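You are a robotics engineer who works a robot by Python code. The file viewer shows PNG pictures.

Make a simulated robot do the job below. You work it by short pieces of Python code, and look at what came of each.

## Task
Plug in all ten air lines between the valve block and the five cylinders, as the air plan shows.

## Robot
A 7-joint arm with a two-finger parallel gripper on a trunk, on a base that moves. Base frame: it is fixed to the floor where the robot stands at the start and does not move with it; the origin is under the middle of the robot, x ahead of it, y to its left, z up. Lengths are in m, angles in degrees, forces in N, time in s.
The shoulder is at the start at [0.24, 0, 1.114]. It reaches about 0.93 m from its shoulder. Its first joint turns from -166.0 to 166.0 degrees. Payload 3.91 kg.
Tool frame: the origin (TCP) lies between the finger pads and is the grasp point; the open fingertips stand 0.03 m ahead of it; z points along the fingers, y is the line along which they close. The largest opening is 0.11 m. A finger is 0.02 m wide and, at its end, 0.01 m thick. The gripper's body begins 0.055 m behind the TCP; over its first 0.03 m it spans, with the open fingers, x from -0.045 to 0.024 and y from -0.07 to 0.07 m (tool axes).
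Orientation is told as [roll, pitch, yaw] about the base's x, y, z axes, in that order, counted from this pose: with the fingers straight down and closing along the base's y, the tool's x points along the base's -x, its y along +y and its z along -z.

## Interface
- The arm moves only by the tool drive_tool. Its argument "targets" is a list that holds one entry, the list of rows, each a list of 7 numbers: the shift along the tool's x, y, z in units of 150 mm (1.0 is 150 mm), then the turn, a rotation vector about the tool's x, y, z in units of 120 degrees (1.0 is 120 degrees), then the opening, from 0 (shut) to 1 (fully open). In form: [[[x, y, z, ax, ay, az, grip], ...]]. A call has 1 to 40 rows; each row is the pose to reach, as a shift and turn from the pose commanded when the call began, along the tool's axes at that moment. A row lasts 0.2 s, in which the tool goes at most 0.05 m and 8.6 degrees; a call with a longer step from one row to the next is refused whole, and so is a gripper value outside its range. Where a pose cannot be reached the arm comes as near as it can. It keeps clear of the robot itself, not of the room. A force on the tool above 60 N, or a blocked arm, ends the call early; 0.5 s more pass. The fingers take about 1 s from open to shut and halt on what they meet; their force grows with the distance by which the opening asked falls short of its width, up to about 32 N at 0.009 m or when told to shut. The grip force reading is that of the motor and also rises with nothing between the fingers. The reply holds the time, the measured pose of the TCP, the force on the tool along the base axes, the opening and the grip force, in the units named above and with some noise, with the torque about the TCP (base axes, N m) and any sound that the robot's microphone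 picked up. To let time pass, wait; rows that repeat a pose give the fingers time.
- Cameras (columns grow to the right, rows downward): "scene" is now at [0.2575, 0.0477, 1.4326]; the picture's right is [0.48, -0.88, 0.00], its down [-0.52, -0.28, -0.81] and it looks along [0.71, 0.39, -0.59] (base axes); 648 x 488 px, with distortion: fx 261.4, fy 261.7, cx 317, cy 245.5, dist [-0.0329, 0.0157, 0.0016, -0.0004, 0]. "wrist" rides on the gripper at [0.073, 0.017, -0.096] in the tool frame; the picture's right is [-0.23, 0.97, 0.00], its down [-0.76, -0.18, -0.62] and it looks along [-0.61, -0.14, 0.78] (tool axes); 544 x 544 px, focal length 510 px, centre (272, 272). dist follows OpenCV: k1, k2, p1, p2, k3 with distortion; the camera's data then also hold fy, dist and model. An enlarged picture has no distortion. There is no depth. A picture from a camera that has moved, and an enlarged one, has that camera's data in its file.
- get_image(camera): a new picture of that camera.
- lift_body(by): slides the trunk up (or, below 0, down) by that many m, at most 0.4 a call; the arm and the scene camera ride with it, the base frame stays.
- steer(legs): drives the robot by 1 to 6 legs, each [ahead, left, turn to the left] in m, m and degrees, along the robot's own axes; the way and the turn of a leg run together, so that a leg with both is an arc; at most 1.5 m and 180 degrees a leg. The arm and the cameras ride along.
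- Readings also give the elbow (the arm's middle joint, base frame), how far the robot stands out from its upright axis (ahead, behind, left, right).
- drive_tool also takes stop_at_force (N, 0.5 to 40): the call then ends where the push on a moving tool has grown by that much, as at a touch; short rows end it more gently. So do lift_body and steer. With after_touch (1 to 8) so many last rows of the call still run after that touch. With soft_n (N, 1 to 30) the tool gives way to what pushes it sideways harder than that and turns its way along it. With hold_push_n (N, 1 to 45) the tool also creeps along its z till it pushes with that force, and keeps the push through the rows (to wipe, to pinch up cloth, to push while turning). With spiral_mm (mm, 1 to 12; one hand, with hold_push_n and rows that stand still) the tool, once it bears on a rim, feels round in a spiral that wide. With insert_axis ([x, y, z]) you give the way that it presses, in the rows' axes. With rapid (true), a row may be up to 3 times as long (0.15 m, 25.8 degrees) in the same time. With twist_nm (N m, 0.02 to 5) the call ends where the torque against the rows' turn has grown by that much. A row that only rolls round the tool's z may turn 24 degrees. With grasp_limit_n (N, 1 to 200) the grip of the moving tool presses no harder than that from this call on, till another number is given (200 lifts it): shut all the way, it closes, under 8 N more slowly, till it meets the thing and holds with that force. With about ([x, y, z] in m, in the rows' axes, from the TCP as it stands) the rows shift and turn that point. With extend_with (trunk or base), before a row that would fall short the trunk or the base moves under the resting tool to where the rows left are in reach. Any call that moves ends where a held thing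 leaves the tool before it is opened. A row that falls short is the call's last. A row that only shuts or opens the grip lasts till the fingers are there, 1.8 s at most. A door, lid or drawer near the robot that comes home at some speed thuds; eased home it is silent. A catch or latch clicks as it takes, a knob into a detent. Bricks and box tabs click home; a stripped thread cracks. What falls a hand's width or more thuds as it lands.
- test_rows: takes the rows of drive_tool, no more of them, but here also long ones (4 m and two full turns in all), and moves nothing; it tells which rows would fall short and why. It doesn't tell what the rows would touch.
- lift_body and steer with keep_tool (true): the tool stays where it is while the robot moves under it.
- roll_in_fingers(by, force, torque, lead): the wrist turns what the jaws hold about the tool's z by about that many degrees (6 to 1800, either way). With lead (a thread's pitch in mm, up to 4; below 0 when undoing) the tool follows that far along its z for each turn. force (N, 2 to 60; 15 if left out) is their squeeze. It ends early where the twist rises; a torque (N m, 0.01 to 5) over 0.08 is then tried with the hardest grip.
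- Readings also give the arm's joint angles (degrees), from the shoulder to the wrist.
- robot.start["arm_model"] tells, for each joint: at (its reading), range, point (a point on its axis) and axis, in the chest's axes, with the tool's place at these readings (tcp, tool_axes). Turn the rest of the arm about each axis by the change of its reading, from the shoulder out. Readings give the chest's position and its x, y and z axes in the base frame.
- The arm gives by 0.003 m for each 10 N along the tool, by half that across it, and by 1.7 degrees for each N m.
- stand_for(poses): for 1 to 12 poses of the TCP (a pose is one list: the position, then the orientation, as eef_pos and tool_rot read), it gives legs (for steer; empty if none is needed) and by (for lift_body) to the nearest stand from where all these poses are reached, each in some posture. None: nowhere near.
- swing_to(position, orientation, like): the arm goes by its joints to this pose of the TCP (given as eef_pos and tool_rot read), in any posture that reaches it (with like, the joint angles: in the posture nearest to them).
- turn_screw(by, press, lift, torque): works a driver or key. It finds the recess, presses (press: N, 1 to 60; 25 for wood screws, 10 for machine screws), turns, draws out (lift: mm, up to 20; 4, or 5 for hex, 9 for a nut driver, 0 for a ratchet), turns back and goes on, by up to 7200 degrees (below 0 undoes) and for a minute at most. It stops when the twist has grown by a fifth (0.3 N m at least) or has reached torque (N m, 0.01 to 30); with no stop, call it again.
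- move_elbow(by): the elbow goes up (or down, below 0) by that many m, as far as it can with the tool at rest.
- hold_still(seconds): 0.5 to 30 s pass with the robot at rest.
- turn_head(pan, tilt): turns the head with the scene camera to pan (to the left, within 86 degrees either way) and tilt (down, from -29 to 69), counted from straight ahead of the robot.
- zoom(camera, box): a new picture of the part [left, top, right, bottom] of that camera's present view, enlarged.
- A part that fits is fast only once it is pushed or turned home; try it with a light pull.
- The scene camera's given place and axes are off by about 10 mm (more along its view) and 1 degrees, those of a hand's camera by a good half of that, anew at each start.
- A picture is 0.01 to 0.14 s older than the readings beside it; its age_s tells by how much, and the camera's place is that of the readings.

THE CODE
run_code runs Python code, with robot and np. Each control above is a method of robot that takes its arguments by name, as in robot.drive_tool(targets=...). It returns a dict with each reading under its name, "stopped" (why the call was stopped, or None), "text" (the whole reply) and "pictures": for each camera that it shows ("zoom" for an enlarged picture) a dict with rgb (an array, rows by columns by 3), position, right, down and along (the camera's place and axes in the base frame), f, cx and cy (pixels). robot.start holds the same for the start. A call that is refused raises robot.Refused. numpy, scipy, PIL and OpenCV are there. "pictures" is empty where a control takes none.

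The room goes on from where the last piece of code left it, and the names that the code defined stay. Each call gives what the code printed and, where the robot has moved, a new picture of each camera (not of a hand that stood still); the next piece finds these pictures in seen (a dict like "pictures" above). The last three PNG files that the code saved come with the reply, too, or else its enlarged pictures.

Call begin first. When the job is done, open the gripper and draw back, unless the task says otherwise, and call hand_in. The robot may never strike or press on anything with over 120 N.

Request:
begin()

```text
The code runs in /workdir/runs/start0.
time: 0.0
eef_pos: [0.5288, -0.2994, 1.1299]
tool_rot: [0.1, -0.1, 0.0]
force: [0.5, 0.1, -0.1]
torque: [-0.01, 0.0, 0.0]
opening: 0.1102
gripper_force: 0.0
joint angles: [-8.0, 97.6, 61.1, 109.9, -108.3, -113.9, -107.7]
elbow: [0.5952, 0.0204, 1.1788]
trunk travel left (down, up): [-0.629, 0.053]
robot x, y, heading: [-0.0008, 0.0001, -0.1]
stands out: [0.661, 0.34, 0.34, 0.37]
chest position: [0.1399, -0.0, 1.1153]
chest axes: [[1.0, 0.0, 0.0], [0.0, 1.0, 0.0], [0.0, 0.0, 1.0]]
head pan, tilt: [28.6, 36.1]
at 0 s; pictures: scene, wrist
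```

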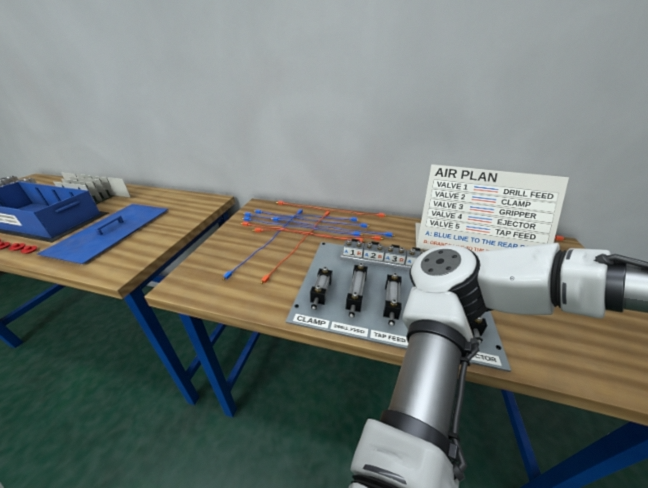

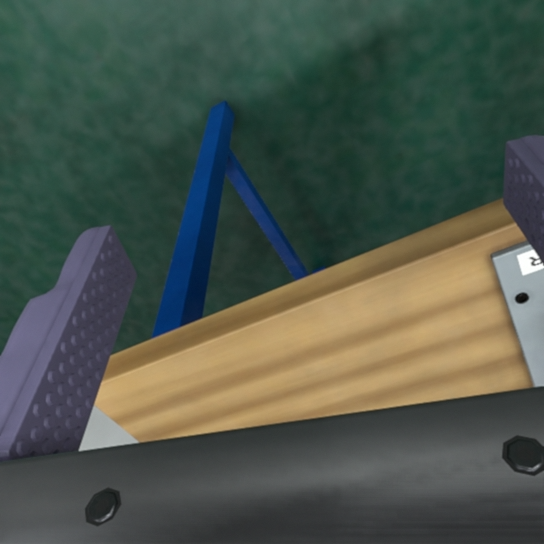

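```python
print(robot.start.keys())
print(robot.start['arm_model'])
for k,v in robot.start['pictures'].items():
    print(k,{a:b for a,b in v.items() if a!='rgb'})
r=robot.zoom(camera='scene',box=[410,150,580,278])
r=robot.zoom(camera='scene',box=[280,220,440,350])
r=robot.zoom(camera='scene',box=[210,180,410,300])
print(r['text'])
import time
```

```text
dict_keys(['stopped', 'text', 'time', 'eef_pos', 'tool_rot', 'force', 'torque', 'opening', 'gripper_force', 'joint angles', 'elbow', 'trunk travel left (down, up)', 'robot x, y, heading', 'stands out', 'chest position', 'chest axes', 'head pan, tilt', 'pictures', 'arm_model'])
{'at': [-8.02, 97.59, 61.09, 109.85, -108.3, -113.94, -107.73], 'range': [[-164.0, 164.0], [-66.0, 124.0], [-147.0, 147.0], [2.0, 147.0], [-164.0, 164.0], [-115.0, 115.0], [-172.0, 172.0]], 'point': [[0.1, 0.0, 0.1], [0.1, 0.0, 0.0], [0.206, 0.0149, 0.0143], [0.4554, 0.0189, 0.0645], [0.4567, -0.0873, 0.1213], [0.3886, -0.3005, 0.2207], [0.3886, -0.3005, 0.1507]], 'axis': [[0.0, 0.0, -1.0], [0.1395, -0.9902, 0.0], [0.9815, 0.1383, 0.1321], [0.182, -0.4626, -0.8677], [-0.2779, -0.8707, 0.4058], [-0.9526, 0.3041, 0.0], [-0.0001, 0.0, -1.0]], 'slides': [False, False, False, False, False, False, False], 'tcp': [0.3886, -0.3005, 0.0157], 'tool_axes': [[-1.0, -0.0004, 0.0001], [-0.0004, 1.0, 0.0], [-0.0001, 0.0, -1.0]]}
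scene {'position': array([0.2575, 0.0477, 1.4326]), 'right': array([ 0.4789, -0.8779,  0.    ]), 'down': array([-0.5169, -0.2819, -0.8083]), 'along': array([ 0.7096,  0.3871, -0.5888]), 'f': 261.4, 'cx': 317.0, 'cy': 245.5, 'fy': 261.7, 'dist': array([-0.0329,  0.0157,  0.0016, -0.0004,  0.    ]), 'model': 'radial', 'age_s': 0.104}
wrist {'position': array([ 0.4547, -0.2827,  1.2259]), 'right': array([ 2.245e-01,  9.744e-01, -7.000e-04]), 'down': array([ 0.7618, -0.1751,  0.6237]), 'along': array([ 0.6076, -0.1407, -0.7817]), 'f': 509.7, 'cx': 272.0, 'cy': 272.0, 'age_s': 0.093}
3.22 times; it has an f, cx and cy of its own
at 0 s; pictures: 002_zoom.png, 003_zoom.png, 004_zoom.png
```

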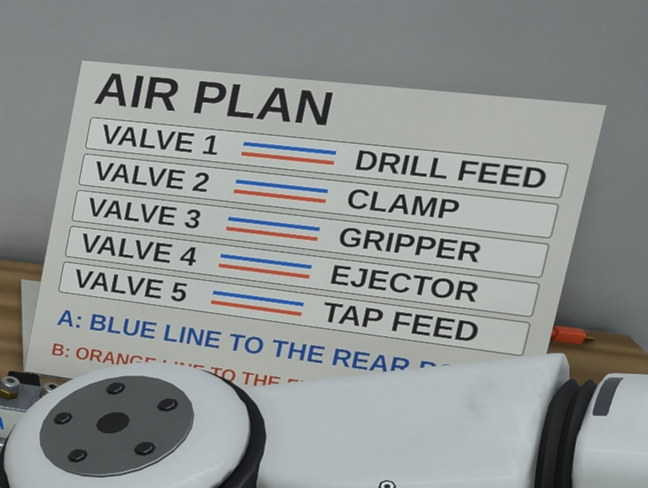

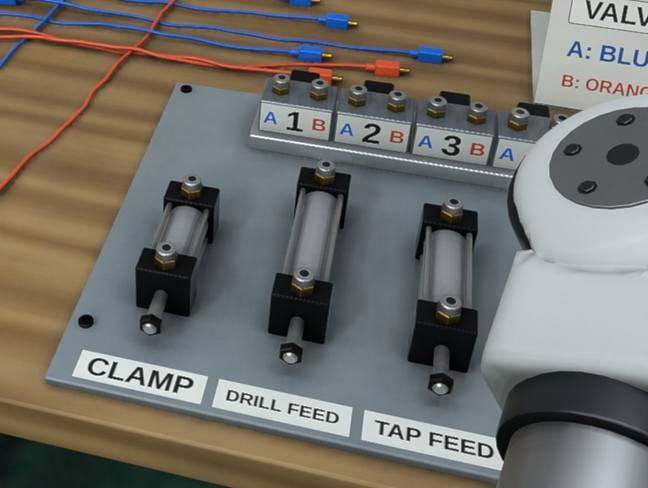

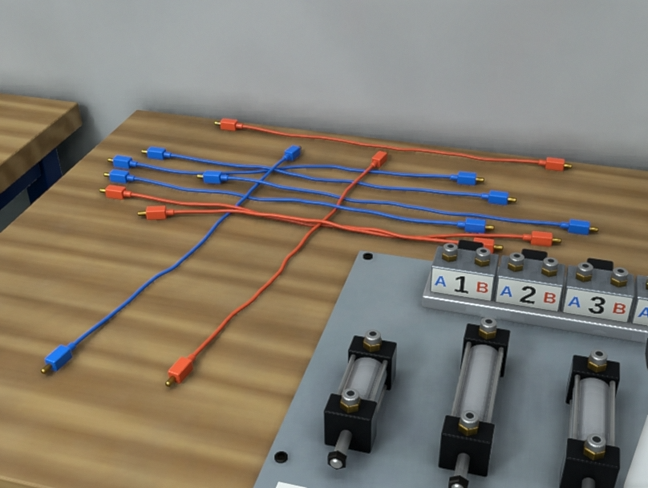

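```python
lib = r'''
import numpy as np, cv2, time
from scipy.spatial.transform import Rotation as Rot
from PIL import Image, ImageDraw
np.set_printoptions(precision=4,suppress=True,linewidth=160)
R0=np.diag([-1.,1,-1])
def rpy2R(r): return Rot.from_euler('xyz',r,degrees=True).as_matrix()@R0
def R2rpy(R): return Rot.from_matrix(R@R0.T).as_euler('xyz',degrees=True)
def unit(v):
    v=np.array(v,float); return v/np.linalg.norm(v)
def camR(p):
    M=np.array([p['right'],p['down'],p['along']],float).T
    U,S,Vt=np.linalg.svd(M); return U@Vt
def ray(p,uv):
    K=np.array([[p['f'],0,p['cx']],[0,p.get('fy',p['f']),p['cy']],[0,0,1.]])
    if p.get('dist') is not None:
        n=cv2.undistortPoints(np.array([[uv]],float),K,np.array(p['dist'],float))[0,0]
    else: n=np.array([(uv[0]-p['cx'])/p['f'],(uv[1]-p['cy'])/p.get('fy',p['f'])])
    return np.array(p['position'],float),unit(camR(p)@np.array([n[0],n[1],1.]))
def onz(p,uv,z):
    o,d=ray(p,uv); return o+d*(z-o[2])/d[2]
def proj(p,X):
    X=np.atleast_2d(X); c=(X-np.array(p['position']))@camR(p)
    K=np.array([[p['f'],0,p['cx']],[0,p.get('fy',p['f']),p['cy']],[0,0,1.]])
    d=np.array(p['dist'],float) if p.get('dist') is not None else np.zeros(5)
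    u=cv2.projectPoints(c.reshape(-1,1,3),np.zeros(3),np.zeros(3),K,d)[0].reshape(-1,2)
    return u[0] if len(u)==1 else u
def tri(obs):
    A=np.zeros((3,3));b=np.zeros(3);rs=[]
    for p,uv in obs:
        o,d=ray(p,uv);M=np.eye(3)-np.outer(d,d);A+=M;b+=M@o;rs.append((o,M))
    X=np.linalg.solve(A,b)
    return X,[round(float(np.linalg.norm(M@(X-o))),4) for o,M in rs]
def save(name,rgb,scale=1):
    im=Image.fromarray(np.asarray(rgb).astype(np.uint8))
    if scale!=1: im=im.resize((int(im.width*scale),int(im.height*scale)),Image.LANCZOS)
    im.save(name)
'''
open('lib1.py','w').write(lib); exec(lib)
S0=robot.start['pictures']['scene'];W0=robot.start['pictures']['wrist']
print(tri([(S0,(510,370)),(W0,(492,253))]))
print(tri([(S0,(498,347)),(W0,(521,297))]))
print({k:v for k,v in robot.start.items() if k not in('pictures','text','arm_model')})
print([m for m in dir(robot) if not m.startswith('_')])
```

```text
(array([ 0.7077, -0.1724,  0.91  ]), [0.0094, 0.0094])
(array([ 0.7527, -0.1499,  0.9152]), [0.01, 0.01])
{'stopped': None, 'time': 0.0, 'eef_pos': [0.5288, -0.2994, 1.1299], 'tool_rot': [0.1, -0.1, 0.0], 'force': [0.5, 0.1, -0.1], 'torque': [-0.01, 0.0, 0.0], 'opening': 0.1102, 'gripper_force': 0.0, 'joint angles': [-8.0, 97.6, 61.1, 109.9, -108.3, -113.9, -107.7], 'elbow': [0.5952, 0.0204, 1.1788], 'trunk travel left (down, up)': [-0.629, 0.053], 'robot x, y, heading': [-0.0008, 0.0001, -0.1], 'stands out': [0.661, 0.34, 0.34, 0.37], 'chest position': [0.1399, -0.0, 1.1153], 'chest axes': [[1.0, 0.0, 0.0], [0.0, 1.0, 0.0], [0.0, 0.0, 1.0]], 'head pan, tilt': [28.6, 36.1]}
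['Refused', 'start']
at 0 s; pictures: none, as the robot has not moved
```

```python
r=robot.turn_head(pan=-25,tilt=36)
print(r['text']); print(r['pictures'].keys())
```

```text
time: 1.6
eef_pos: [0.5288, -0.2993, 1.1299]
tool_rot: [0.1, -0.1, 0.0]
force: [0.0, 0.8, 0.4]
torque: [-0.01, -0.01, 0.01]
opening: 0.1102
gripper_force: 0.1
joint angles: [-8.0, 97.6, 61.1, 109.9, -108.3, -113.9, -107.7]
elbow: [0.5952, 0.0204, 1.1788]
trunk travel left (down, up): [-0.629, 0.053]
robot x, y, heading: [-0.0008, 0.0001, -0.1]
stands out: [0.661, 0.34, 0.34, 0.37]
chest position: [0.1399, -0.0, 1.1153]
chest axes: [[1.0, 0.0, 0.0], [0.0, 1.0, 0.0], [0.0, 0.0, 1.0]]
head pan, tilt: [-24.9, 36.1]
dict_keys([])
at 2 s; pictures: scene, wrist
```

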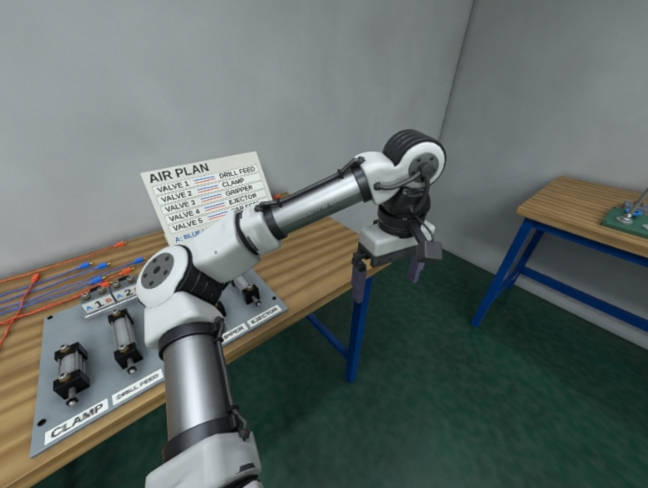

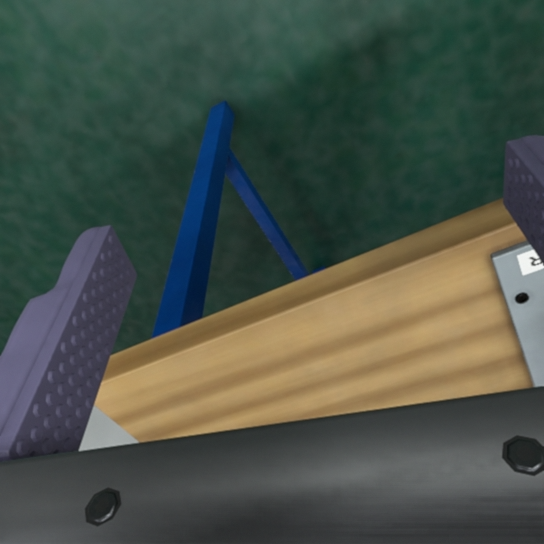

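```python
lib = r'''
ST={}
def upd(r):
    if 'eef_pos' in r:
        ST['r']=r; ST['p']=np.array(r['eef_pos'],float); ST['R']=rpy2R(r['tool_rot'])
    return r
def brief(r):
    print('t',r.get('time'),'p',r['eef_pos'],'rot',r['tool_rot'],'F',r['force'],'T',r['torque'],'op',r['opening'],'gf',r['gripper_force'],'stop:',r['stopped'])
    known=('time','eef_pos','tool_rot','force','torque','opening','gripper_force','joint angles','elbow','trunk travel','robot x','stands out','chest','head pan')
    ex=[l for l in r['text'].split('\n') if not l.startswith(known)]
    if ex: print('   ',' | '.join(ex))
def rel(p0,Rc,p,R,g):
    d=Rc.T@(np.array(p)-p0); w=Rot.from_matrix(Rc.T@R).as_rotvec(degrees=True)
    return [float(x) for x in list(d/0.15)+list(w/120)+[g]]
def interp(p0,Ra,p1,Rb,step=0.03,ang=6.0,nmin=1):
    w=Rot.from_matrix(Ra.T@Rb).as_rotvec()
    n=max(nmin,int(np.ceil(np.linalg.norm(p1-p0)/step)),int(np.ceil(np.degrees(np.linalg.norm(w))/ang)))
    return [(p0+(p1-p0)*i/n, Ra@Rot.from_rotvec(w*i/n).as_matrix()) for i in range(1,n+1)]
def G(w): return float(np.clip(w/0.11,0,1))
def path(poses,g=None,quiet=False,**kw):
    """poses: absolute (p,R) list, each a row"""
    if g is None: g=ST['g']
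    ST['g']=g
    r=None
    for i in range(0,len(poses),40):
        p0,Rc=ST['p'],ST['R']
        rows=[rel(p0,Rc,p,R,g) for p,R in poses[i:i+40]]
        r=upd(robot.drive_tool(targets=[rows],**kw))
        if r['stopped']: break
    if not quiet or r['stopped']: brief(r)
    return r
def goto(p=None,R=None,g=None,step=0.03,ang=6.0,hold=0,**kw):
    p=ST['p'] if p is None else np.array(p,float)
    R=ST['R'] if R is None else (rpy2R(R) if np.ndim(R)==1 else R)
    ps=interp(ST['p'],ST['R'],p,R,step,ang)
    return path(ps+[ps[-1]]*hold,g,**kw)
def test(p,R):
    R=rpy2R(R) if np.ndim(R)==1 else R
    ps=interp(ST['p'],ST['R'],np.array(p,float),R,0.05,8.)
    if len(ps)>40: ps=[ps[int(i)] for i in np.linspace(0,len(ps)-1,40)]
    r=robot.test_rows(targets=[[rel(ST['p'],ST['R'],a,b,ST['g']) for a,b in ps]])
    print(r['text']); return r
def pic(cam):
    r=robot.get_image(camera=cam); return r['pictures'][cam]
def zoom(cam,box):
    r=robot.zoom(camera=cam,box=[float(b) for b in box]); return r['pictures']['zoom']
'''
open('lib2.py','w').write(lib); exec(lib)
upd(r); ST['g']=1.0
test([0.25,-0.62,1.15],[0,0,-45])
r=goto([0.25,-0.62,1.15],[0,0,-45]); print(r['text'])
upd(robot.turn_head(pan=8,tilt=38))
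```

```text
every row is in reach
t 5.1 p [0.2516, -0.6216, 1.1494] rot [0.1, 0.3, -45.0] F [0.9, -0.1, -0.4] T [0.01, 0.0, 0.03] op 0.1102 gf 0.1 stop: None
    joints allow a turn about the tool's z of: [240.0, -100.0]
time: 5.1
eef_pos: [0.2516, -0.6216, 1.1494]
tool_rot: [0.1, 0.3, -45.0]
force: [0.9, -0.1, -0.4]
torque: [0.01, 0.0, 0.03]
opening: 0.1102
gripper_force: 0.1
joint angles: [58.3, 111.0, 84.4, 57.1, -105.4, -105.9, -73.6]
elbow: [0.3858, -0.3017, 1.2467]
joints allow a turn about the tool's z of: [240.0, -100.0]
trunk travel left (down, up): [-0.629, 0.053]
robot x, y, heading: [-0.0008, 0.0001, -0.1]
stands out: [0.454, 0.34, 0.34, 0.678]
chest position: [0.1404, -0.0, 1.1168]
chest axes: [[1.0, 0.0001, -0.0001], [-0.0001, 1.0, 0.0], [0.0001, 0.0, 1.0]]
head pan, tilt: [-24.9, 36.1]
at 6 s; pictures: scene, wrist
```

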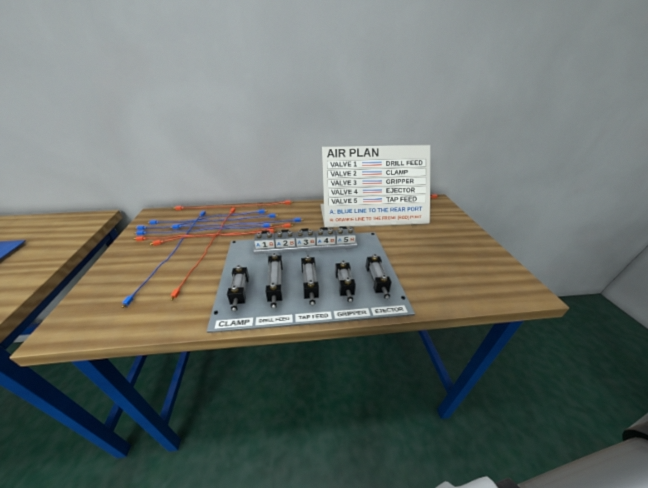

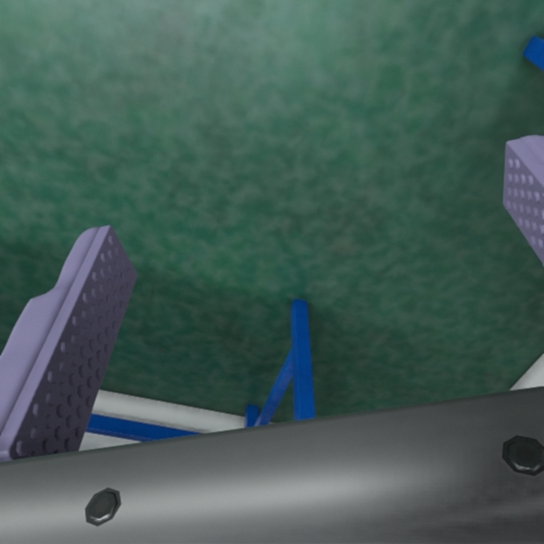

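```python
S1=seen['scene']
Z1=zoom('scene',[305,135,455,248])
Z2=zoom('scene',[200,190,425,340])
Z3=zoom('scene',[110,180,310,330])
print(S1['position'],S1['along'])
```

```text
[0.2673 0.0135 1.4313] [ 0.7802  0.1087 -0.616 ]
at 6 s; pictures: 011_zoom.png, 012_zoom.png, 013_zoom.png
```

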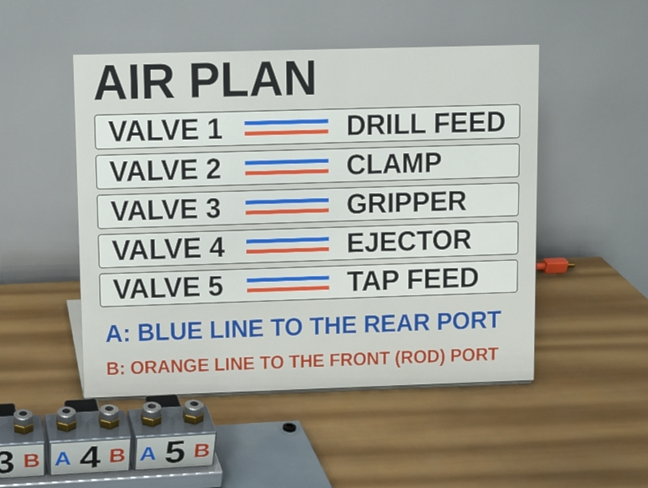

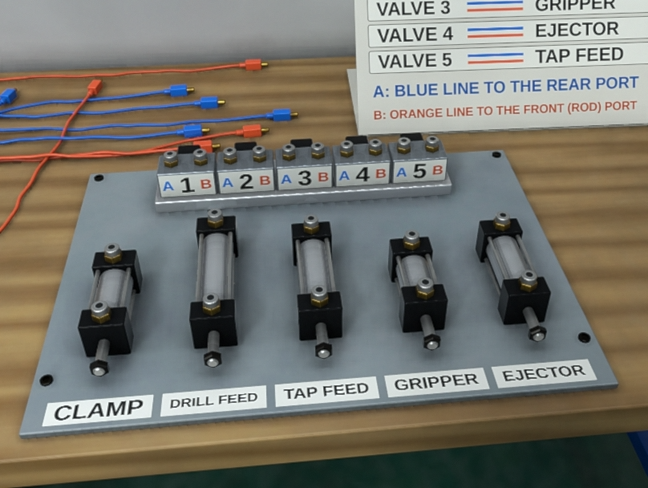

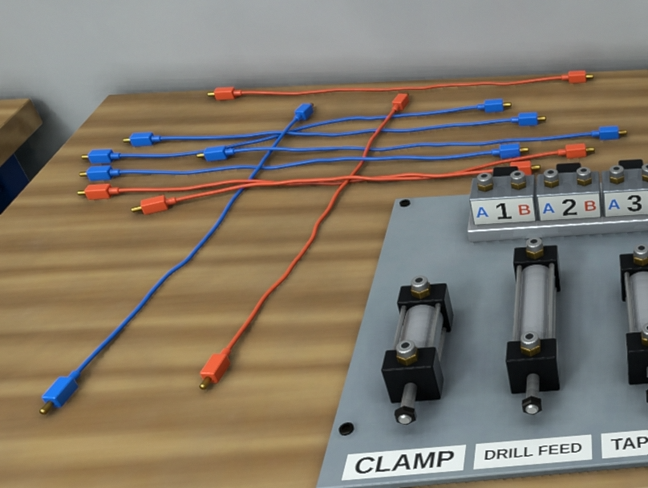

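```python
for z in (0.86,0.90):
    print('z',z)
    for n,uv in dict(tFL=(10,357),tFR=(568,309),tBL=(142,208),tBR=(447,195),plFL=(207,331),plFR=(415,315),plBL=(231,239),plBR=(377,233)).items():
        print(n,onz(S1,uv,z))
    for n,uv in dict(b0a=(60,392),b0b=(303,112),o0a=(215,366),o0b=(400,102),o1a=(224,94),o1b=(577,77),b1a=(141,139),b1b=(494,106),b2a=(99,156),b2b=(527,119),b3a=(216,153),b3b=(608,132),b4a=(97,173),b4b=(510,151),o2a=(97,191),o2b=(576,151),o3a=(153,205),o3b=(520,166)).items():
        print(n,onz(Z3,uv,z+0.006))
    print('o4b',onz(Z1,(556,265),z+.006),'sign',onz(Z1,(85,398),z),onz(Z1,(533,383),z),onz(Z1,(67,300),z))
    for n,uv in dict(v1a=(170,154),v5b=(434,140),c1r=(112,248),c1f=(99,305),c5r=(500,216),c5f=(528,275)).items():
        print(n,onz(Z2,uv,z+0.06))
```

```text
z 0.86
tFL [0.4804 0.761  0.86  ]
tFR [ 0.8078 -0.608   0.86  ]
tBL [1.1516 0.9166 0.86  ]
tBR [ 1.4646 -0.4463  0.86  ]
plFL [0.6078 0.3402 0.86  ]
plFR [ 0.7303 -0.1853  0.86  ]
plBL [0.9859 0.4329 0.86  ]
plBR [ 1.0985 -0.1002  0.86  ]
b0a [0.6633 0.6017 0.866 ]
b0b [1.1319 0.6182 0.866 ]
o0a [0.7094 0.4856 0.866 ]
o0b [1.1739 0.5028 0.866 ]
o1a [1.1613 0.7464 0.866 ]
o1b [1.2733 0.285  0.866 ]
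b1a [1.0431 0.7868 0.866 ]
b1b [1.1811 0.3758 0.866 ]
b2a [1.0013 0.8132 0.866 ]
b2b [1.1554 0.3238 0.866 ]
b3a [1.0269 0.6767 0.866 ]
b3b [1.1392 0.2142 0.866 ]
b4a [0.9684 0.7915 0.866 ]
b4b [1.0804 0.3241 0.866 ]
o2a [0.9358 0.7675 0.866 ]
o2b [1.0916 0.2444 0.866 ]
o3a [0.9203 0.6878 0.866 ]
o3b [1.051  0.3031 0.866 ]
o4b [ 1.4307 -0.3799  0.866 ] sign [1.1113 0.1002 0.86  ] [ 1.194  -0.3117  0.86  ] [1.2907 0.1398 0.86  ]
v1a [0.9521 0.3075 0.92  ]
v5b [1.0243 0.0002 0.92  ]
c1r [0.7863 0.3144 0.92  ]
c1f [0.7103 0.2974 0.92  ]
c5r [ 0.8909 -0.0743  0.92  ]
c5f [ 0.805  -0.0982  0.92  ]
z 0.9
tFL [0.4655 0.7087 0.9   ]
tFR [ 0.7699 -0.5645  0.9   ]
tBL [1.0897 0.8533 0.9   ]
tBR [ 1.3808 -0.4141  0.9   ]
plFL [0.584  0.3174 0.9   ]
plFR [ 0.6979 -0.1714  0.9   ]
plBL [0.9356 0.4035 0.9   ]
plBR [ 1.0403 -0.0922  0.9   ]
b0a [0.6353 0.5601 0.906 ]
b0b [1.0707 0.5754 0.906 ]
o0a [0.6781 0.4522 0.906 ]
o0b [1.1097 0.4682 0.906 ]
o1a [1.0981 0.6946 0.906 ]
o1b [1.2021 0.2658 0.906 ]
b1a [0.9882 0.7321 0.906 ]
b1b [1.1164 0.3502 0.906 ]
b2a [0.9494 0.7566 0.906 ]
b2b [1.0926 0.3018 0.906 ]
b3a [0.9732 0.6298 0.906 ]
b3b [1.0775 0.2    0.906 ]
b4a [0.9188 0.7365 0.906 ]
b4b [1.0229 0.3022 0.906 ]
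o2a [0.8885 0.7142 0.906 ]
o2b [1.0332 0.2281 0.906 ]
o3a [0.8741 0.6401 0.906 ]
o3b [0.9955 0.2826 0.906 ]
o4b [ 1.3484 -0.3521  0.906 ] sign [1.0522 0.0941 0.9   ] [ 1.1291 -0.2889  0.9   ] [1.219 0.131 0.9  ]
v1a [0.8985 0.2845 0.96  ]
v5b [0.9651 0.0013 0.96  ]
c1r [0.7457 0.2909 0.96  ]
c1f [0.6757 0.2752 0.96  ]
c5r [ 0.8421 -0.0674  0.96  ]
c5f [ 0.763  -0.0895  0.96  ]
at 6 s; pictures: none, as the robot has not moved
```

```python
upd(robot.turn_head(pan=13,tilt=69))
p=pic('scene'); save('a.png',p['rgb'],1.5)
upd(robot.turn_head(pan=-60,tilt=45))
p=pic('scene'); save('b.png',p['rgb'],1.)
upd(robot.turn_head(pan=70,tilt=45))
```

```text
at 12 s; pictures: scene, wrist, a.png, b.png
```

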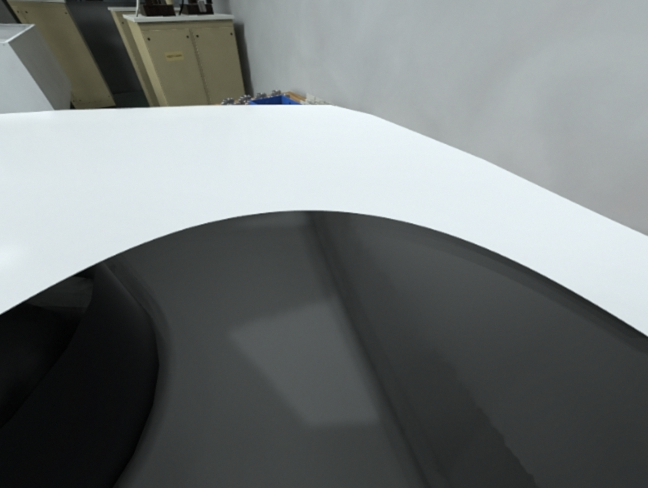

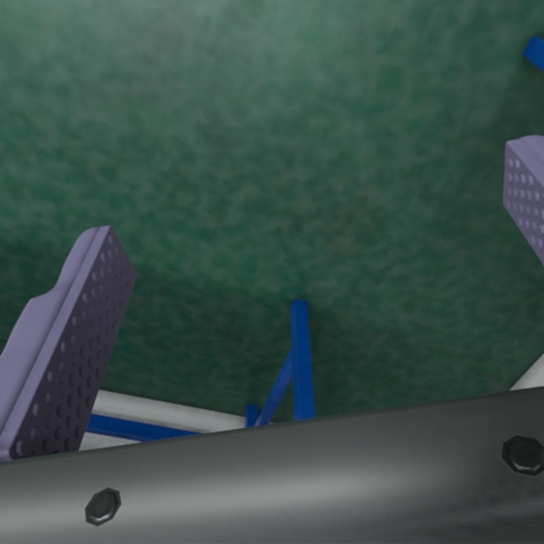

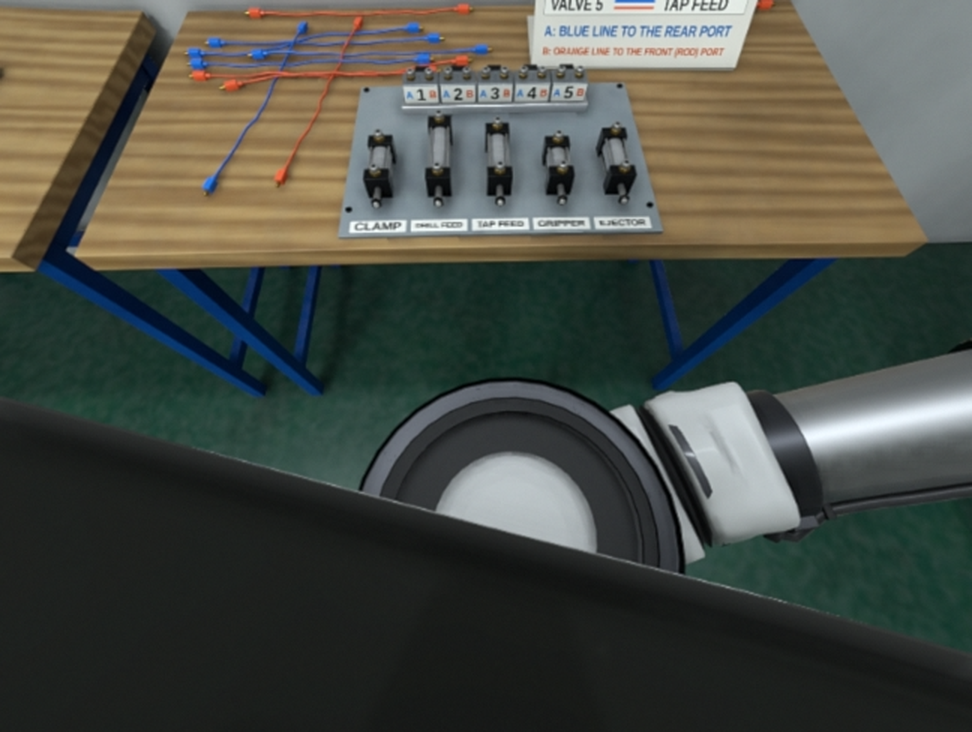

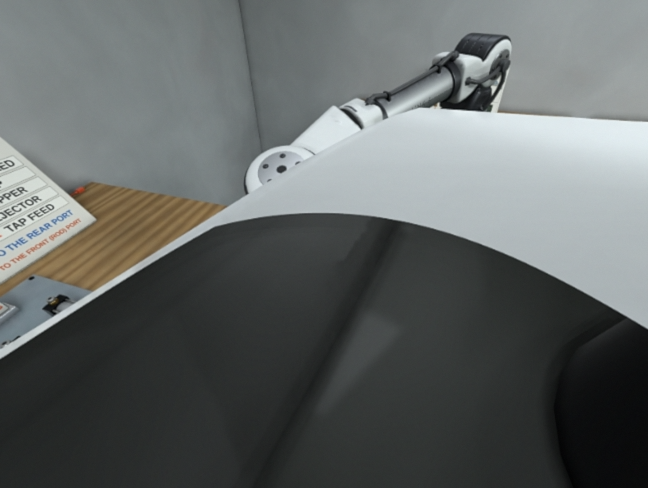

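```python
upd(robot.turn_head(pan=13,tilt=40))
test([0.25,-0.65,1.15],[15,0,50])
r=goto([0.25,-0.65,1.15],[15,0,50]); print(r['joint angles'])
```

```text
every row is in reach
t 17.6 p [0.2502, -0.6488, 1.1516] rot [14.7, 0.0, 50.2] F [0.1, -0.2, 0.3] T [-0.02, -0.02, -0.02] op 0.1102 gf 0.1 stop: None
    joints allow a turn about the tool's z of: [310.0, -20.0]
[80.2, 110.6, 106.0, 11.2, -122.6, -115.9, -146.4]
at 18 s; pictures: scene, wrist
```

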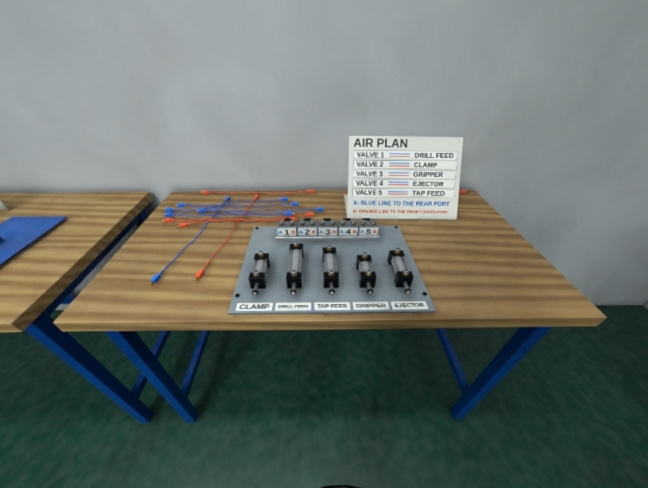

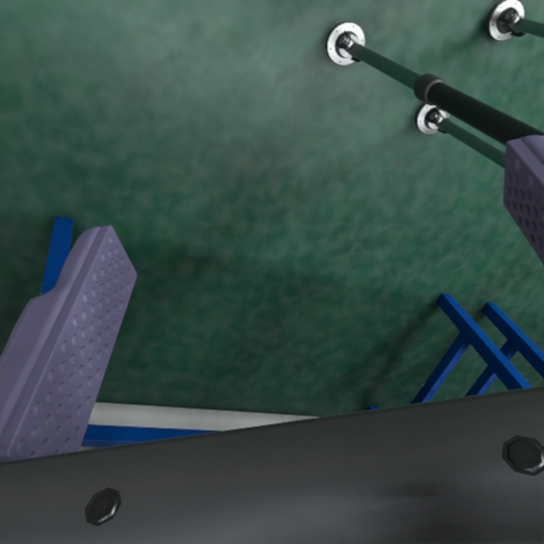

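```python
SA=seen['scene']; WA=seen['wrist']
test([0.25,-0.6,1.15],[25,5,68])
r=goto([0.25,-0.6,1.15],[25,5,68]); print(r['joint angles'])
```

```text
every row is in reach
t 18.9 p [0.2482, -0.6011, 1.1506] rot [24.9, 5.0, 67.7] F [-0.7, -0.1, 0.4] T [-0.02, -0.03, 0.0] op 0.1102 gf 0.1 stop: None
    joints allow a turn about the tool's z of: [360.0, 0.0]
[52.6, 122.9, 110.5, 58.1, -153.4, -90.4, -172.5]
at 19 s; pictures: scene, wrist
```

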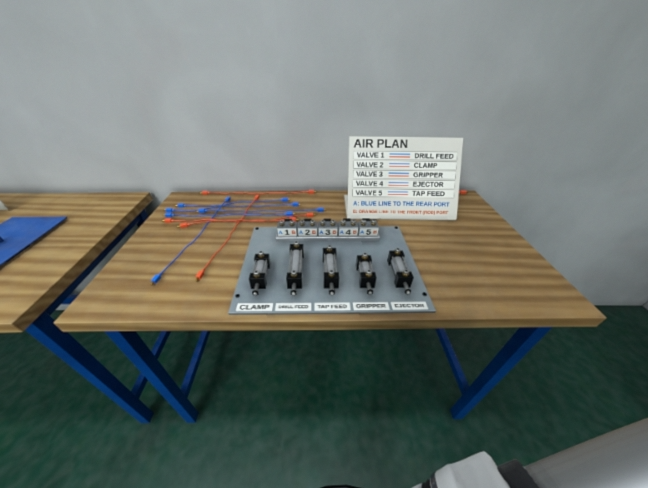

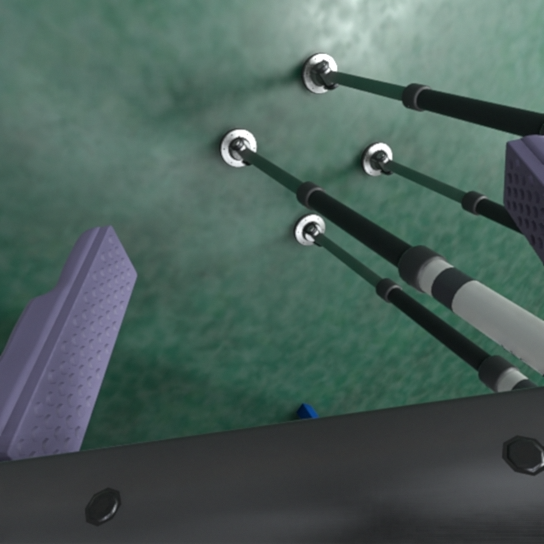

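```python
W=seen['wrist']
for uv in [(320,73),(239,148),(378,160),(310,230)]: print(onz(W,uv,0.0))
for uv in [(188,420),(455,418),(146,421)]: print('leg',onz(SA,uv,0.0))
r=goto([0.3,-0.55,1.2],[0,0,-20]); print(r['joint angles'], r['stands out'])
```

```text
[-0.1796 -0.1373  0.    ]
[ 0.1065 -0.1454  0.    ]
[-0.1834  0.1857  0.    ]
[0.104  0.1962 0.    ]
leg [0.5245 0.7136 0.    ]
leg [ 0.8213 -0.5286  0.    ]
leg [0.4747 0.9062 0.    ]
t 22.3 p [0.2985, -0.551, 1.1996] rot [0.0, 0.1, -19.7] F [-0.4, 0.5, -0.2] T [-0.01, -0.01, -0.01] op 0.1102 gf 0.1 stop: None
    joints allow a turn about the tool's z of: [270.0, -70.0]
[43.0, 118.7, 81.6, 71.6, -115.7, -106.0, -100.7] [0.518, 0.34, 0.34, 0.62]
at 22 s; pictures: scene, wrist
```

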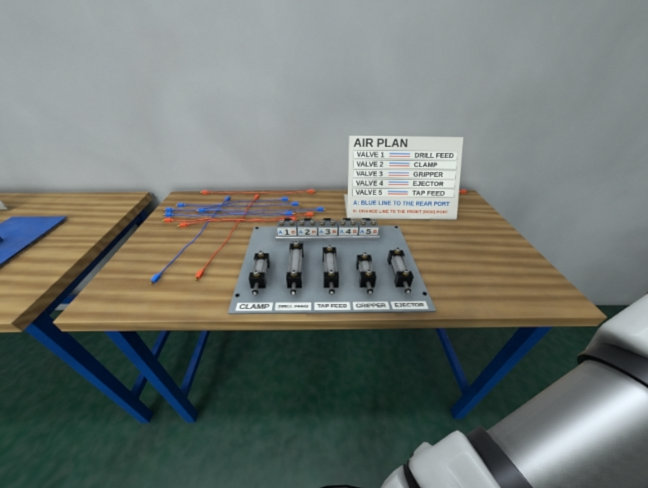

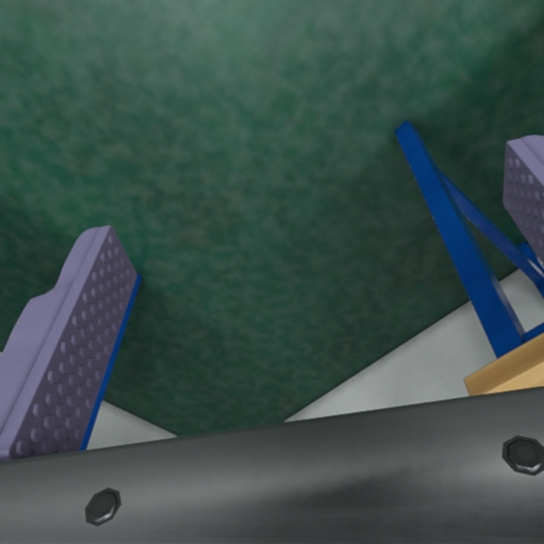

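```python
r=upd(robot.steer(legs=[[0,0,13.4],[0.18,0.0,0]])); print(r['text'])
upd(robot.turn_head(pan=0,tilt=45))
```

```text
time: 24.9
eef_pos: [0.5871, -0.4273, 1.1993]
tool_rot: [0.1, 0.1, -6.6]
force: [0.1, -0.6, 0.5]
torque: [-0.02, 0.01, 0.01]
opening: 0.1102
gripper_force: 0.1
joint angles: [43.0, 118.7, 81.6, 71.6, -115.6, -105.9, -100.7]
elbow: [0.6605, -0.0898, 1.2907]
trunk travel left (down, up): [-0.629, 0.053]
robot x, y, heading: [0.1718, 0.0392, 12.8]
stands out: [0.519, 0.34, 0.34, 0.62]
chest position: [0.3089, 0.0724, 1.114]
chest axes: [[0.974, 0.2267, -0.0005], [-0.2267, 0.974, 0.0], [0.0005, 0.0001, 1.0]]
head pan, tilt: [13.1, 40.0]
at 26 s; pictures: scene, wrist
```

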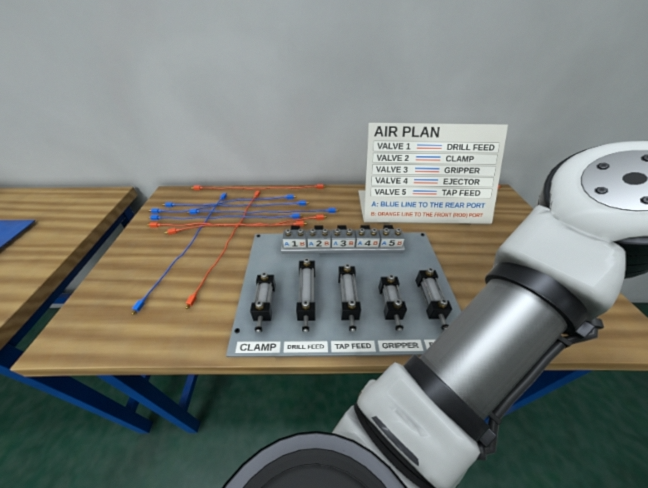

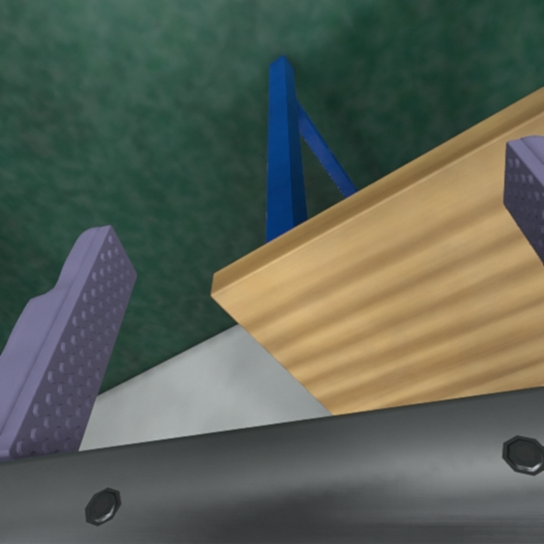

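```python
lib = r'''
PHI=13.3
RT=Rot.from_euler('z',PHI,degrees=True).as_matrix()
def T2B(p): return RT@np.array(p,float)
def B2T(p): return RT.T@np.array(p,float)
def TR(psi,tau,roll=0):
    """table-frame azimuth psi of tool x (camera side); tau>0: fingers lean toward psi, camera above"""
    a=np.radians(psi+PHI);t=np.radians(tau)
    z=np.array([np.sin(t)*np.cos(a),np.sin(t)*np.sin(a),-np.cos(t)])
    x=np.array([np.cos(t)*np.cos(a),np.cos(t)*np.sin(a),np.sin(t)])
    R=np.array([x,np.cross(z,x),z]).T
    return R@Rot.from_euler('x',roll,degrees=True).as_matrix()
AM=robot.start['arm_model']
Q0=np.array(AM['at']);QL=np.array(AM['range']);JP=np.array(AM['point']);JA=np.array([unit(a) for a in AM['axis']])
TCP0=np.array(AM['tcp']);TA0=np.array(AM['tool_axes']).T
def chest():
    r=ST['r']; return np.array(r['chest position']),np.array(r['chest axes']).T
def fk(q,ch=None):
    c,C=chest() if ch is None else ch
    R=C.copy();t=c.copy();pts=[];axs=[]
    for i in range(7):
        pts.append(R@JP[i]+t);axs.append(R@JA[i])
        Ri=Rot.from_rotvec(JA[i]*np.radians(q[i]-Q0[i])).as_matrix()
        t=t+R@(JP[i]-Ri@JP[i]);R=R@Ri
    return R@TCP0+t,R@TA0,np.array(pts),np.array(axs)
def ik(p,R,q0,ch=None,it=80,marg=3):
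    q=np.array(q0,float)
    for k in range(it):
        pp,RR,pts,axs=fk(q,ch)
        e=np.r_[p-pp,0.3*Rot.from_matrix(R@RR.T).as_rotvec()]
        if np.linalg.norm(e)<2e-4: break
        J=np.vstack([np.cross(axs,pp-pts).T,0.3*axs.T])
        act=np.ones(7,bool)
        for _ in range(3):
            Ja=J*act
            dq=np.degrees(Ja.T@np.linalg.solve(Ja@Ja.T+1e-4*np.eye(6),e))
            bad=((q<=QL[:,0]+marg)&(dq<0))|((q>=QL[:,1]-marg)&(dq>0))
            if not bad.any(): break
            act&=~bad
        dq*=min(1,15/max(np.abs(dq).max(),1e-9))
        q=np.clip(q+dq,QL[:,0]+marg,QL[:,1]-marg)
    return q,float(np.linalg.norm(e))
def qmargin(q): return float(np.min(np.minimum(q-QL[:,0],QL[:,1]-q)))
def iks(p,R,n=40,ch=None,seed=0):
    rg=np.random.default_rng(seed);out=[]
    for i in range(n):
        q,e=ik(p,R,rg.uniform(QL[:,0],QL[:,1]),ch)
        if e<1e-3: out.append(q)
    return out
'''
open('lib3.py','w').write(lib); exec(lib)
S2=seen['scene']
q=ST['r']['joint angles']; pp,RR,pts,axs=fk(q); print(pp,ST['p'],R2rpy(RR)); print(pts)
p=T2B([0.82,-0.08,1.15]); R=TR(0,35)
for q in sorted(iks(p,R),key=lambda q:-qmargin(q))[:14]:
    print(q.round(0),round(qmargin(q)),B2T(fk(q)[2][3]))
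for pair in [((207,331),(226,355)),((231,239),(255,234)),((377,233),(425,233)),((142,208),(158,186))]:
    X,e=tri([(S1,pair[0]),(S2,pair[1])]); print(B2T(X),e)
```

```text
[ 0.589  -0.4273  1.1995] [ 0.5872 -0.4273  1.1995] [ 0.0722  0.1181 -6.61  ]
[[ 0.4064  0.0951  1.2141]
 [ 0.4064  0.0951  1.1141]
 [ 0.4885  0.0478  1.166 ]
 [ 0.6606 -0.0913  1.2915]
 [ 0.6593 -0.2026  1.3376]
 [ 0.5894 -0.4276  1.4045]
 [ 0.5892 -0.4275  1.3345]]
[-58. 109.  60. 132. -90. -91. 101.] 15 [0.6201 0.2658 1.2505]
[  74.   88.  -51.  132.   86. -101. -127.] 14 [ 0.5404 -0.3409  1.1266]
[-59. 111.  60. 132.  89.  90. -79.] 13 [0.6147 0.2658 1.258 ]
[-51.  99.  56. 132.  96. 104. -78.] 11 [0.662  0.2551 1.1878]
[ -49.   95.   54.  132.  -82. -108.  103.] 7 [0.6751 0.2474 1.1663]
[ -48.   93.   53.  132.  -81. -110.  103.] 5 [0.6807 0.2433 1.157 ]
[ 95. 120. -63. 132. -76.  63.  50.] 4 [ 0.4189 -0.3047  1.3106]
[  95.  121.  -63.  132.  104.  -63. -130.] 3 [ 0.4188 -0.3045  1.3108]
[  67.   80.  -45.  132. -100.  112.   51.] 3 [ 0.5805 -0.3217  1.0778]
[-65. 121.  63. 132.  84.  78. -78.] 3 [0.5738 0.2581 1.3122]
[-47.  92.  53. 132. 100. 112. -77.] 3 [0.6851 0.2397 1.1495]
[-65. 121.  63. 132. -96. -78. 102.] 3 [0.5738 0.2581 1.3122]
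[-65. 121.  63. 132. -96. -78. 102.] 3 [0.5732 0.2579 1.313 ]
[-47.  92.  53. 132. 100. 112. -77.] 3 [0.6855 0.2393 1.1487]
[0.6611 0.1873 0.8722] [0.0011, 0.0011]
[1.0046 0.1787 0.899 ] [0.0008, 0.0008]
[ 1.0776 -0.362   0.8364] [0.0007, 0.0007]
[1.3235 0.6218 0.8642] [0.0002, 0.0002]
at 26 s; pictures: none, as the robot has not moved
```

```python
r=goto(T2B([0.62,-0.42,1.2]),TR(80,0),quiet=True); print(r['joint angles'])
r=goto(T2B([0.75,-0.25,1.2]),TR(10,20),quiet=True); print(r['joint angles'])
r=goto(T2B([0.88,-0.08,1.2]),TR(0,30)); print(r['joint angles'],B2T(r['elbow']))
```

```text
[13.0, 111.0, 65.3, 92.7, -113.8, -111.7, -15.2]
[-19.7, 114.2, 60.4, 111.4, -104.5, -112.7, 73.2]
t 34.5 p [0.876, 0.1242, 1.1987] rot [-0.1, 29.8, -167.1] F [0.6, -0.3, -0.1] T [0.01, 0.02, -0.02] op 0.1102 gf 0.0 stop: None
    joints allow a turn about the tool's z of: [50.0, -280.0]
[-48.6, 107.1, 58.4, 113.2, -90.6, -100.3, 113.0] [0.6638 0.2333 1.2373]
at 34 s; pictures: scene, wrist
```

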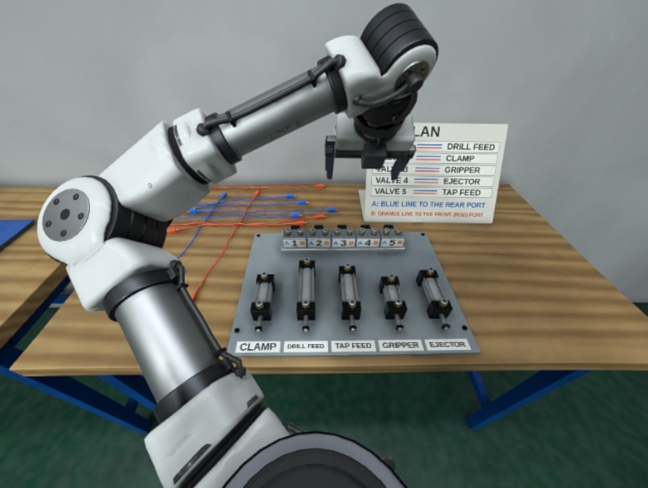

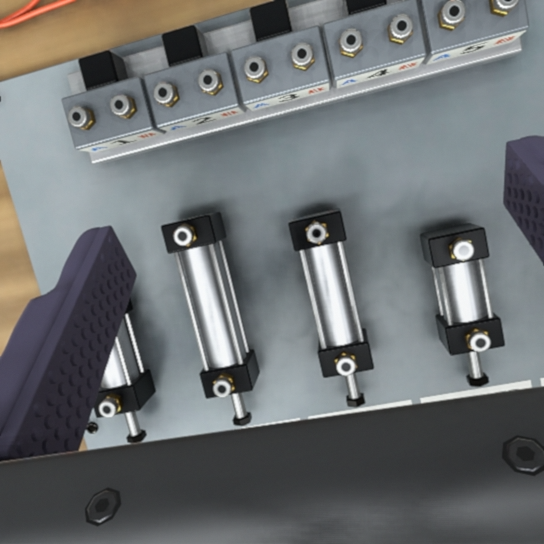

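```python
VIEWS=[]
def snap(tag=''):
    r=upd(robot.hold_still(seconds=0.5))
    w=pic('wrist'); w['tp']=ST['p'].copy(); w['tR']=ST['R'].copy(); w['q']=r['joint angles']; w['tag']=tag
    return w
VIEWS.append(snap())
poses=[([0.88,0.04,1.13],0,35),([0.80,0.06,1.13],20,30),([0.92,-0.08,1.13],0,38),([0.90,-0.18,1.13],0,30),([0.82,-0.2,1.13],-15,35),([0.80,-0.08,1.13],0,50),
       ([0.84,-0.08,1.15],50,20),([0.86,-0.10,1.14],100,20),([0.84,-0.15,1.14],90,40)]
for p,psi,tau in poses:
    r=goto(T2B(p),TR(psi,tau),quiet=True)
    print(p,psi,tau,B2T(ST['p']),r['joint angles'],r['elbow'][2])
    VIEWS.append(snap())
def sheet(ims,cols=3,scale=0.6,name='sheet.png'):
    ims=[np.asarray(Image.fromarray(i).resize((int(i.shape[1]*scale),int(i.shape[0]*scale)),Image.LANCZOS)) for i in ims]
    h=max(i.shape[0] for i in ims);w=max(i.shape[1] for i in ims)
    rows=(len(ims)+cols-1)//cols
    o=np.zeros((rows*h,cols*w,3),np.uint8)
    for k,i in enumerate(ims): o[k//cols*h:k//cols*h+i.shape[0],k%cols*w:k%cols*w+i.shape[1]]=i
    save(name,o)
sheet([v['rgb'] for v in VIEWS[1:]])
```

```text
[0.88, 0.04, 1.13] 0 35 [0.8784 0.04   1.1308] [-67.9, 93.5, 60.3, 125.5, -80.6, -93.6, 124.0] 1.1571
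[0.8, 0.06, 1.13] 20 30 [0.7989 0.0605 1.1301] [-76.1, 102.5, 58.5, 134.2, -91.0, -98.2, 100.2] 1.2122
[0.92, -0.08, 1.13] 0 38 [ 0.9218 -0.0817  1.1304] [-51.4, 105.8, 70.1, 118.9, -77.9, -86.4, 109.6] 1.22
[0.9, -0.18, 1.13] 0 30 [ 0.8996 -0.1793  1.1305] [-35.6, 109.7, 73.0, 111.7, -85.0, -92.2, 101.4] 1.248
[0.82, -0.2, 1.13] -15 35 [ 0.818  -0.1962  1.1275] [-40.3, 108.4, 66.4, 128.1, -85.0, -88.4, 103.1] 1.2418
[0.8, -0.08, 1.13] 0 50 [ 0.7994 -0.083   1.1308] [-59.6, 106.1, 60.9, 145.1, -72.8, -91.9, 91.3] 1.2305
[0.84, -0.08, 1.15] 50 20 [ 0.841  -0.0796  1.1507] [-43.9, 113.4, 69.1, 111.9, -102.5, -109.9, 59.4] 1.2683
[0.86, -0.1, 1.14] 100 20 [ 0.861  -0.1009  1.1403] [-33.9, 118.7, 82.1, 96.2, -114.2, -113.3, 15.6] 1.2901
[0.84, -0.15, 1.14] 90 40 [ 0.851  -0.1243  1.1371] [-26.6, 123.5, 89.1, 96.1, -114.3, -115.6, 17.7] 1.3113
at 53 s; pictures: scene, wrist, sheet.png
```

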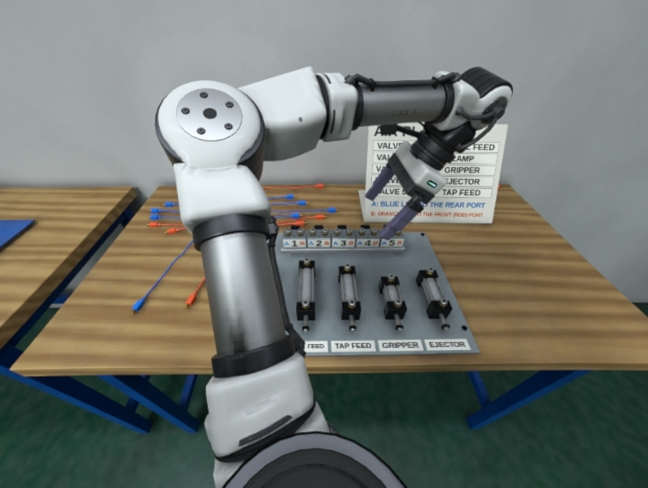

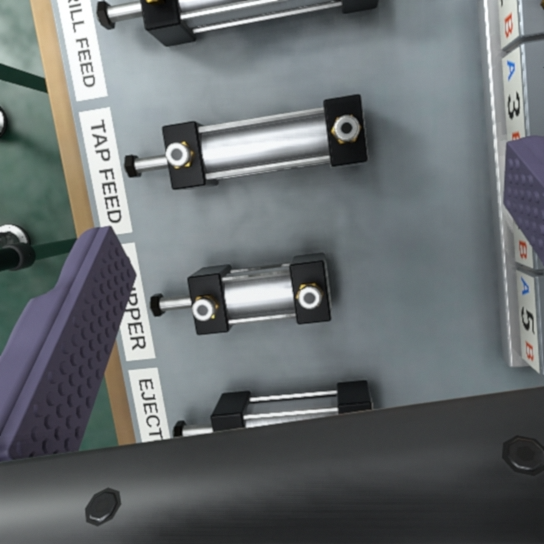

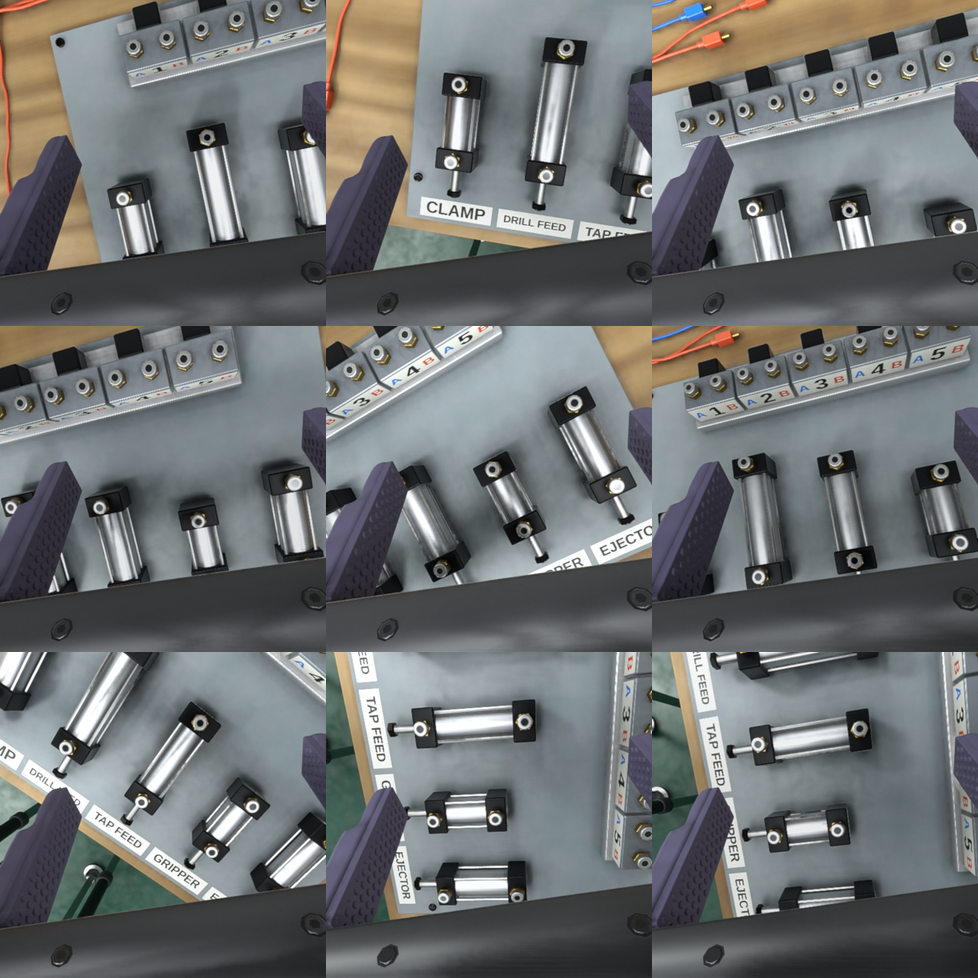

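```python
V0=VIEWS[0];V9=VIEWS[9]
for a,b in [((317,233),(346,128)),((346,366),(178,155)),((463,249),(309,297)),((481,342),(203,309))]:
    X,e=tri([(V0,a),(V9,b)]);print(B2T(X),e)
X,e=tri([(V0,(77,118)),(VIEWS[1],(134/0.6,47/0.6))]);print('1A',B2T(X),e)
zz=zoom('wrist',[296,80,396,180])
print({k:v for k,v in zz.items() if k!='rgb'})
zz=zoom('scene',[340,100,520,260])
for v in VIEWS[:3]:
    print(v['tR'].T@(v['position']-v['tp']), (v['tR'].T@camR(v)).T.ravel())
```

```text
[ 0.8749 -0.0847  1.0362] [0.0004, 0.0004]
[ 0.8125 -0.0894  1.0758] [0.0019, 0.0019]
[ 0.8531 -0.1549  1.0456] [0.0019, 0.0019]
[ 0.8231 -0.1432  1.1051] [0.0021, 0.0021]
1A [0.9838 0.0754 0.9511] [0.0002, 0.0002]
{'position': array([0.8657, 0.0938, 1.2566]), 'right': array([ 0.9879,  0.1165, -0.1015]), 'down': array([ 0.1322, -0.9775,  0.1648]), 'along': array([-0.08  , -0.1762, -0.9811]), 'f': 2772.8, 'cx': -130.6, 'cy': 1044.5, 'age_s': 0.09}
[ 0.0726  0.0163 -0.0948] [-0.2265  0.974   0.0021 -0.7617 -0.1758 -0.6237 -0.6071 -0.1428  0.7817]
[ 0.0724  0.0161 -0.0958] [-0.2292  0.9734  0.0001 -0.7615 -0.1792 -0.6229 -0.6063 -0.1428  0.7823]
[ 0.0737  0.0185 -0.0956] [-0.2293  0.9733 -0.0004 -0.7603 -0.1794 -0.6242 -0.6077 -0.1428  0.7812]
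at 53 s; pictures: 066_zoom.png, 067_zoom.png
```

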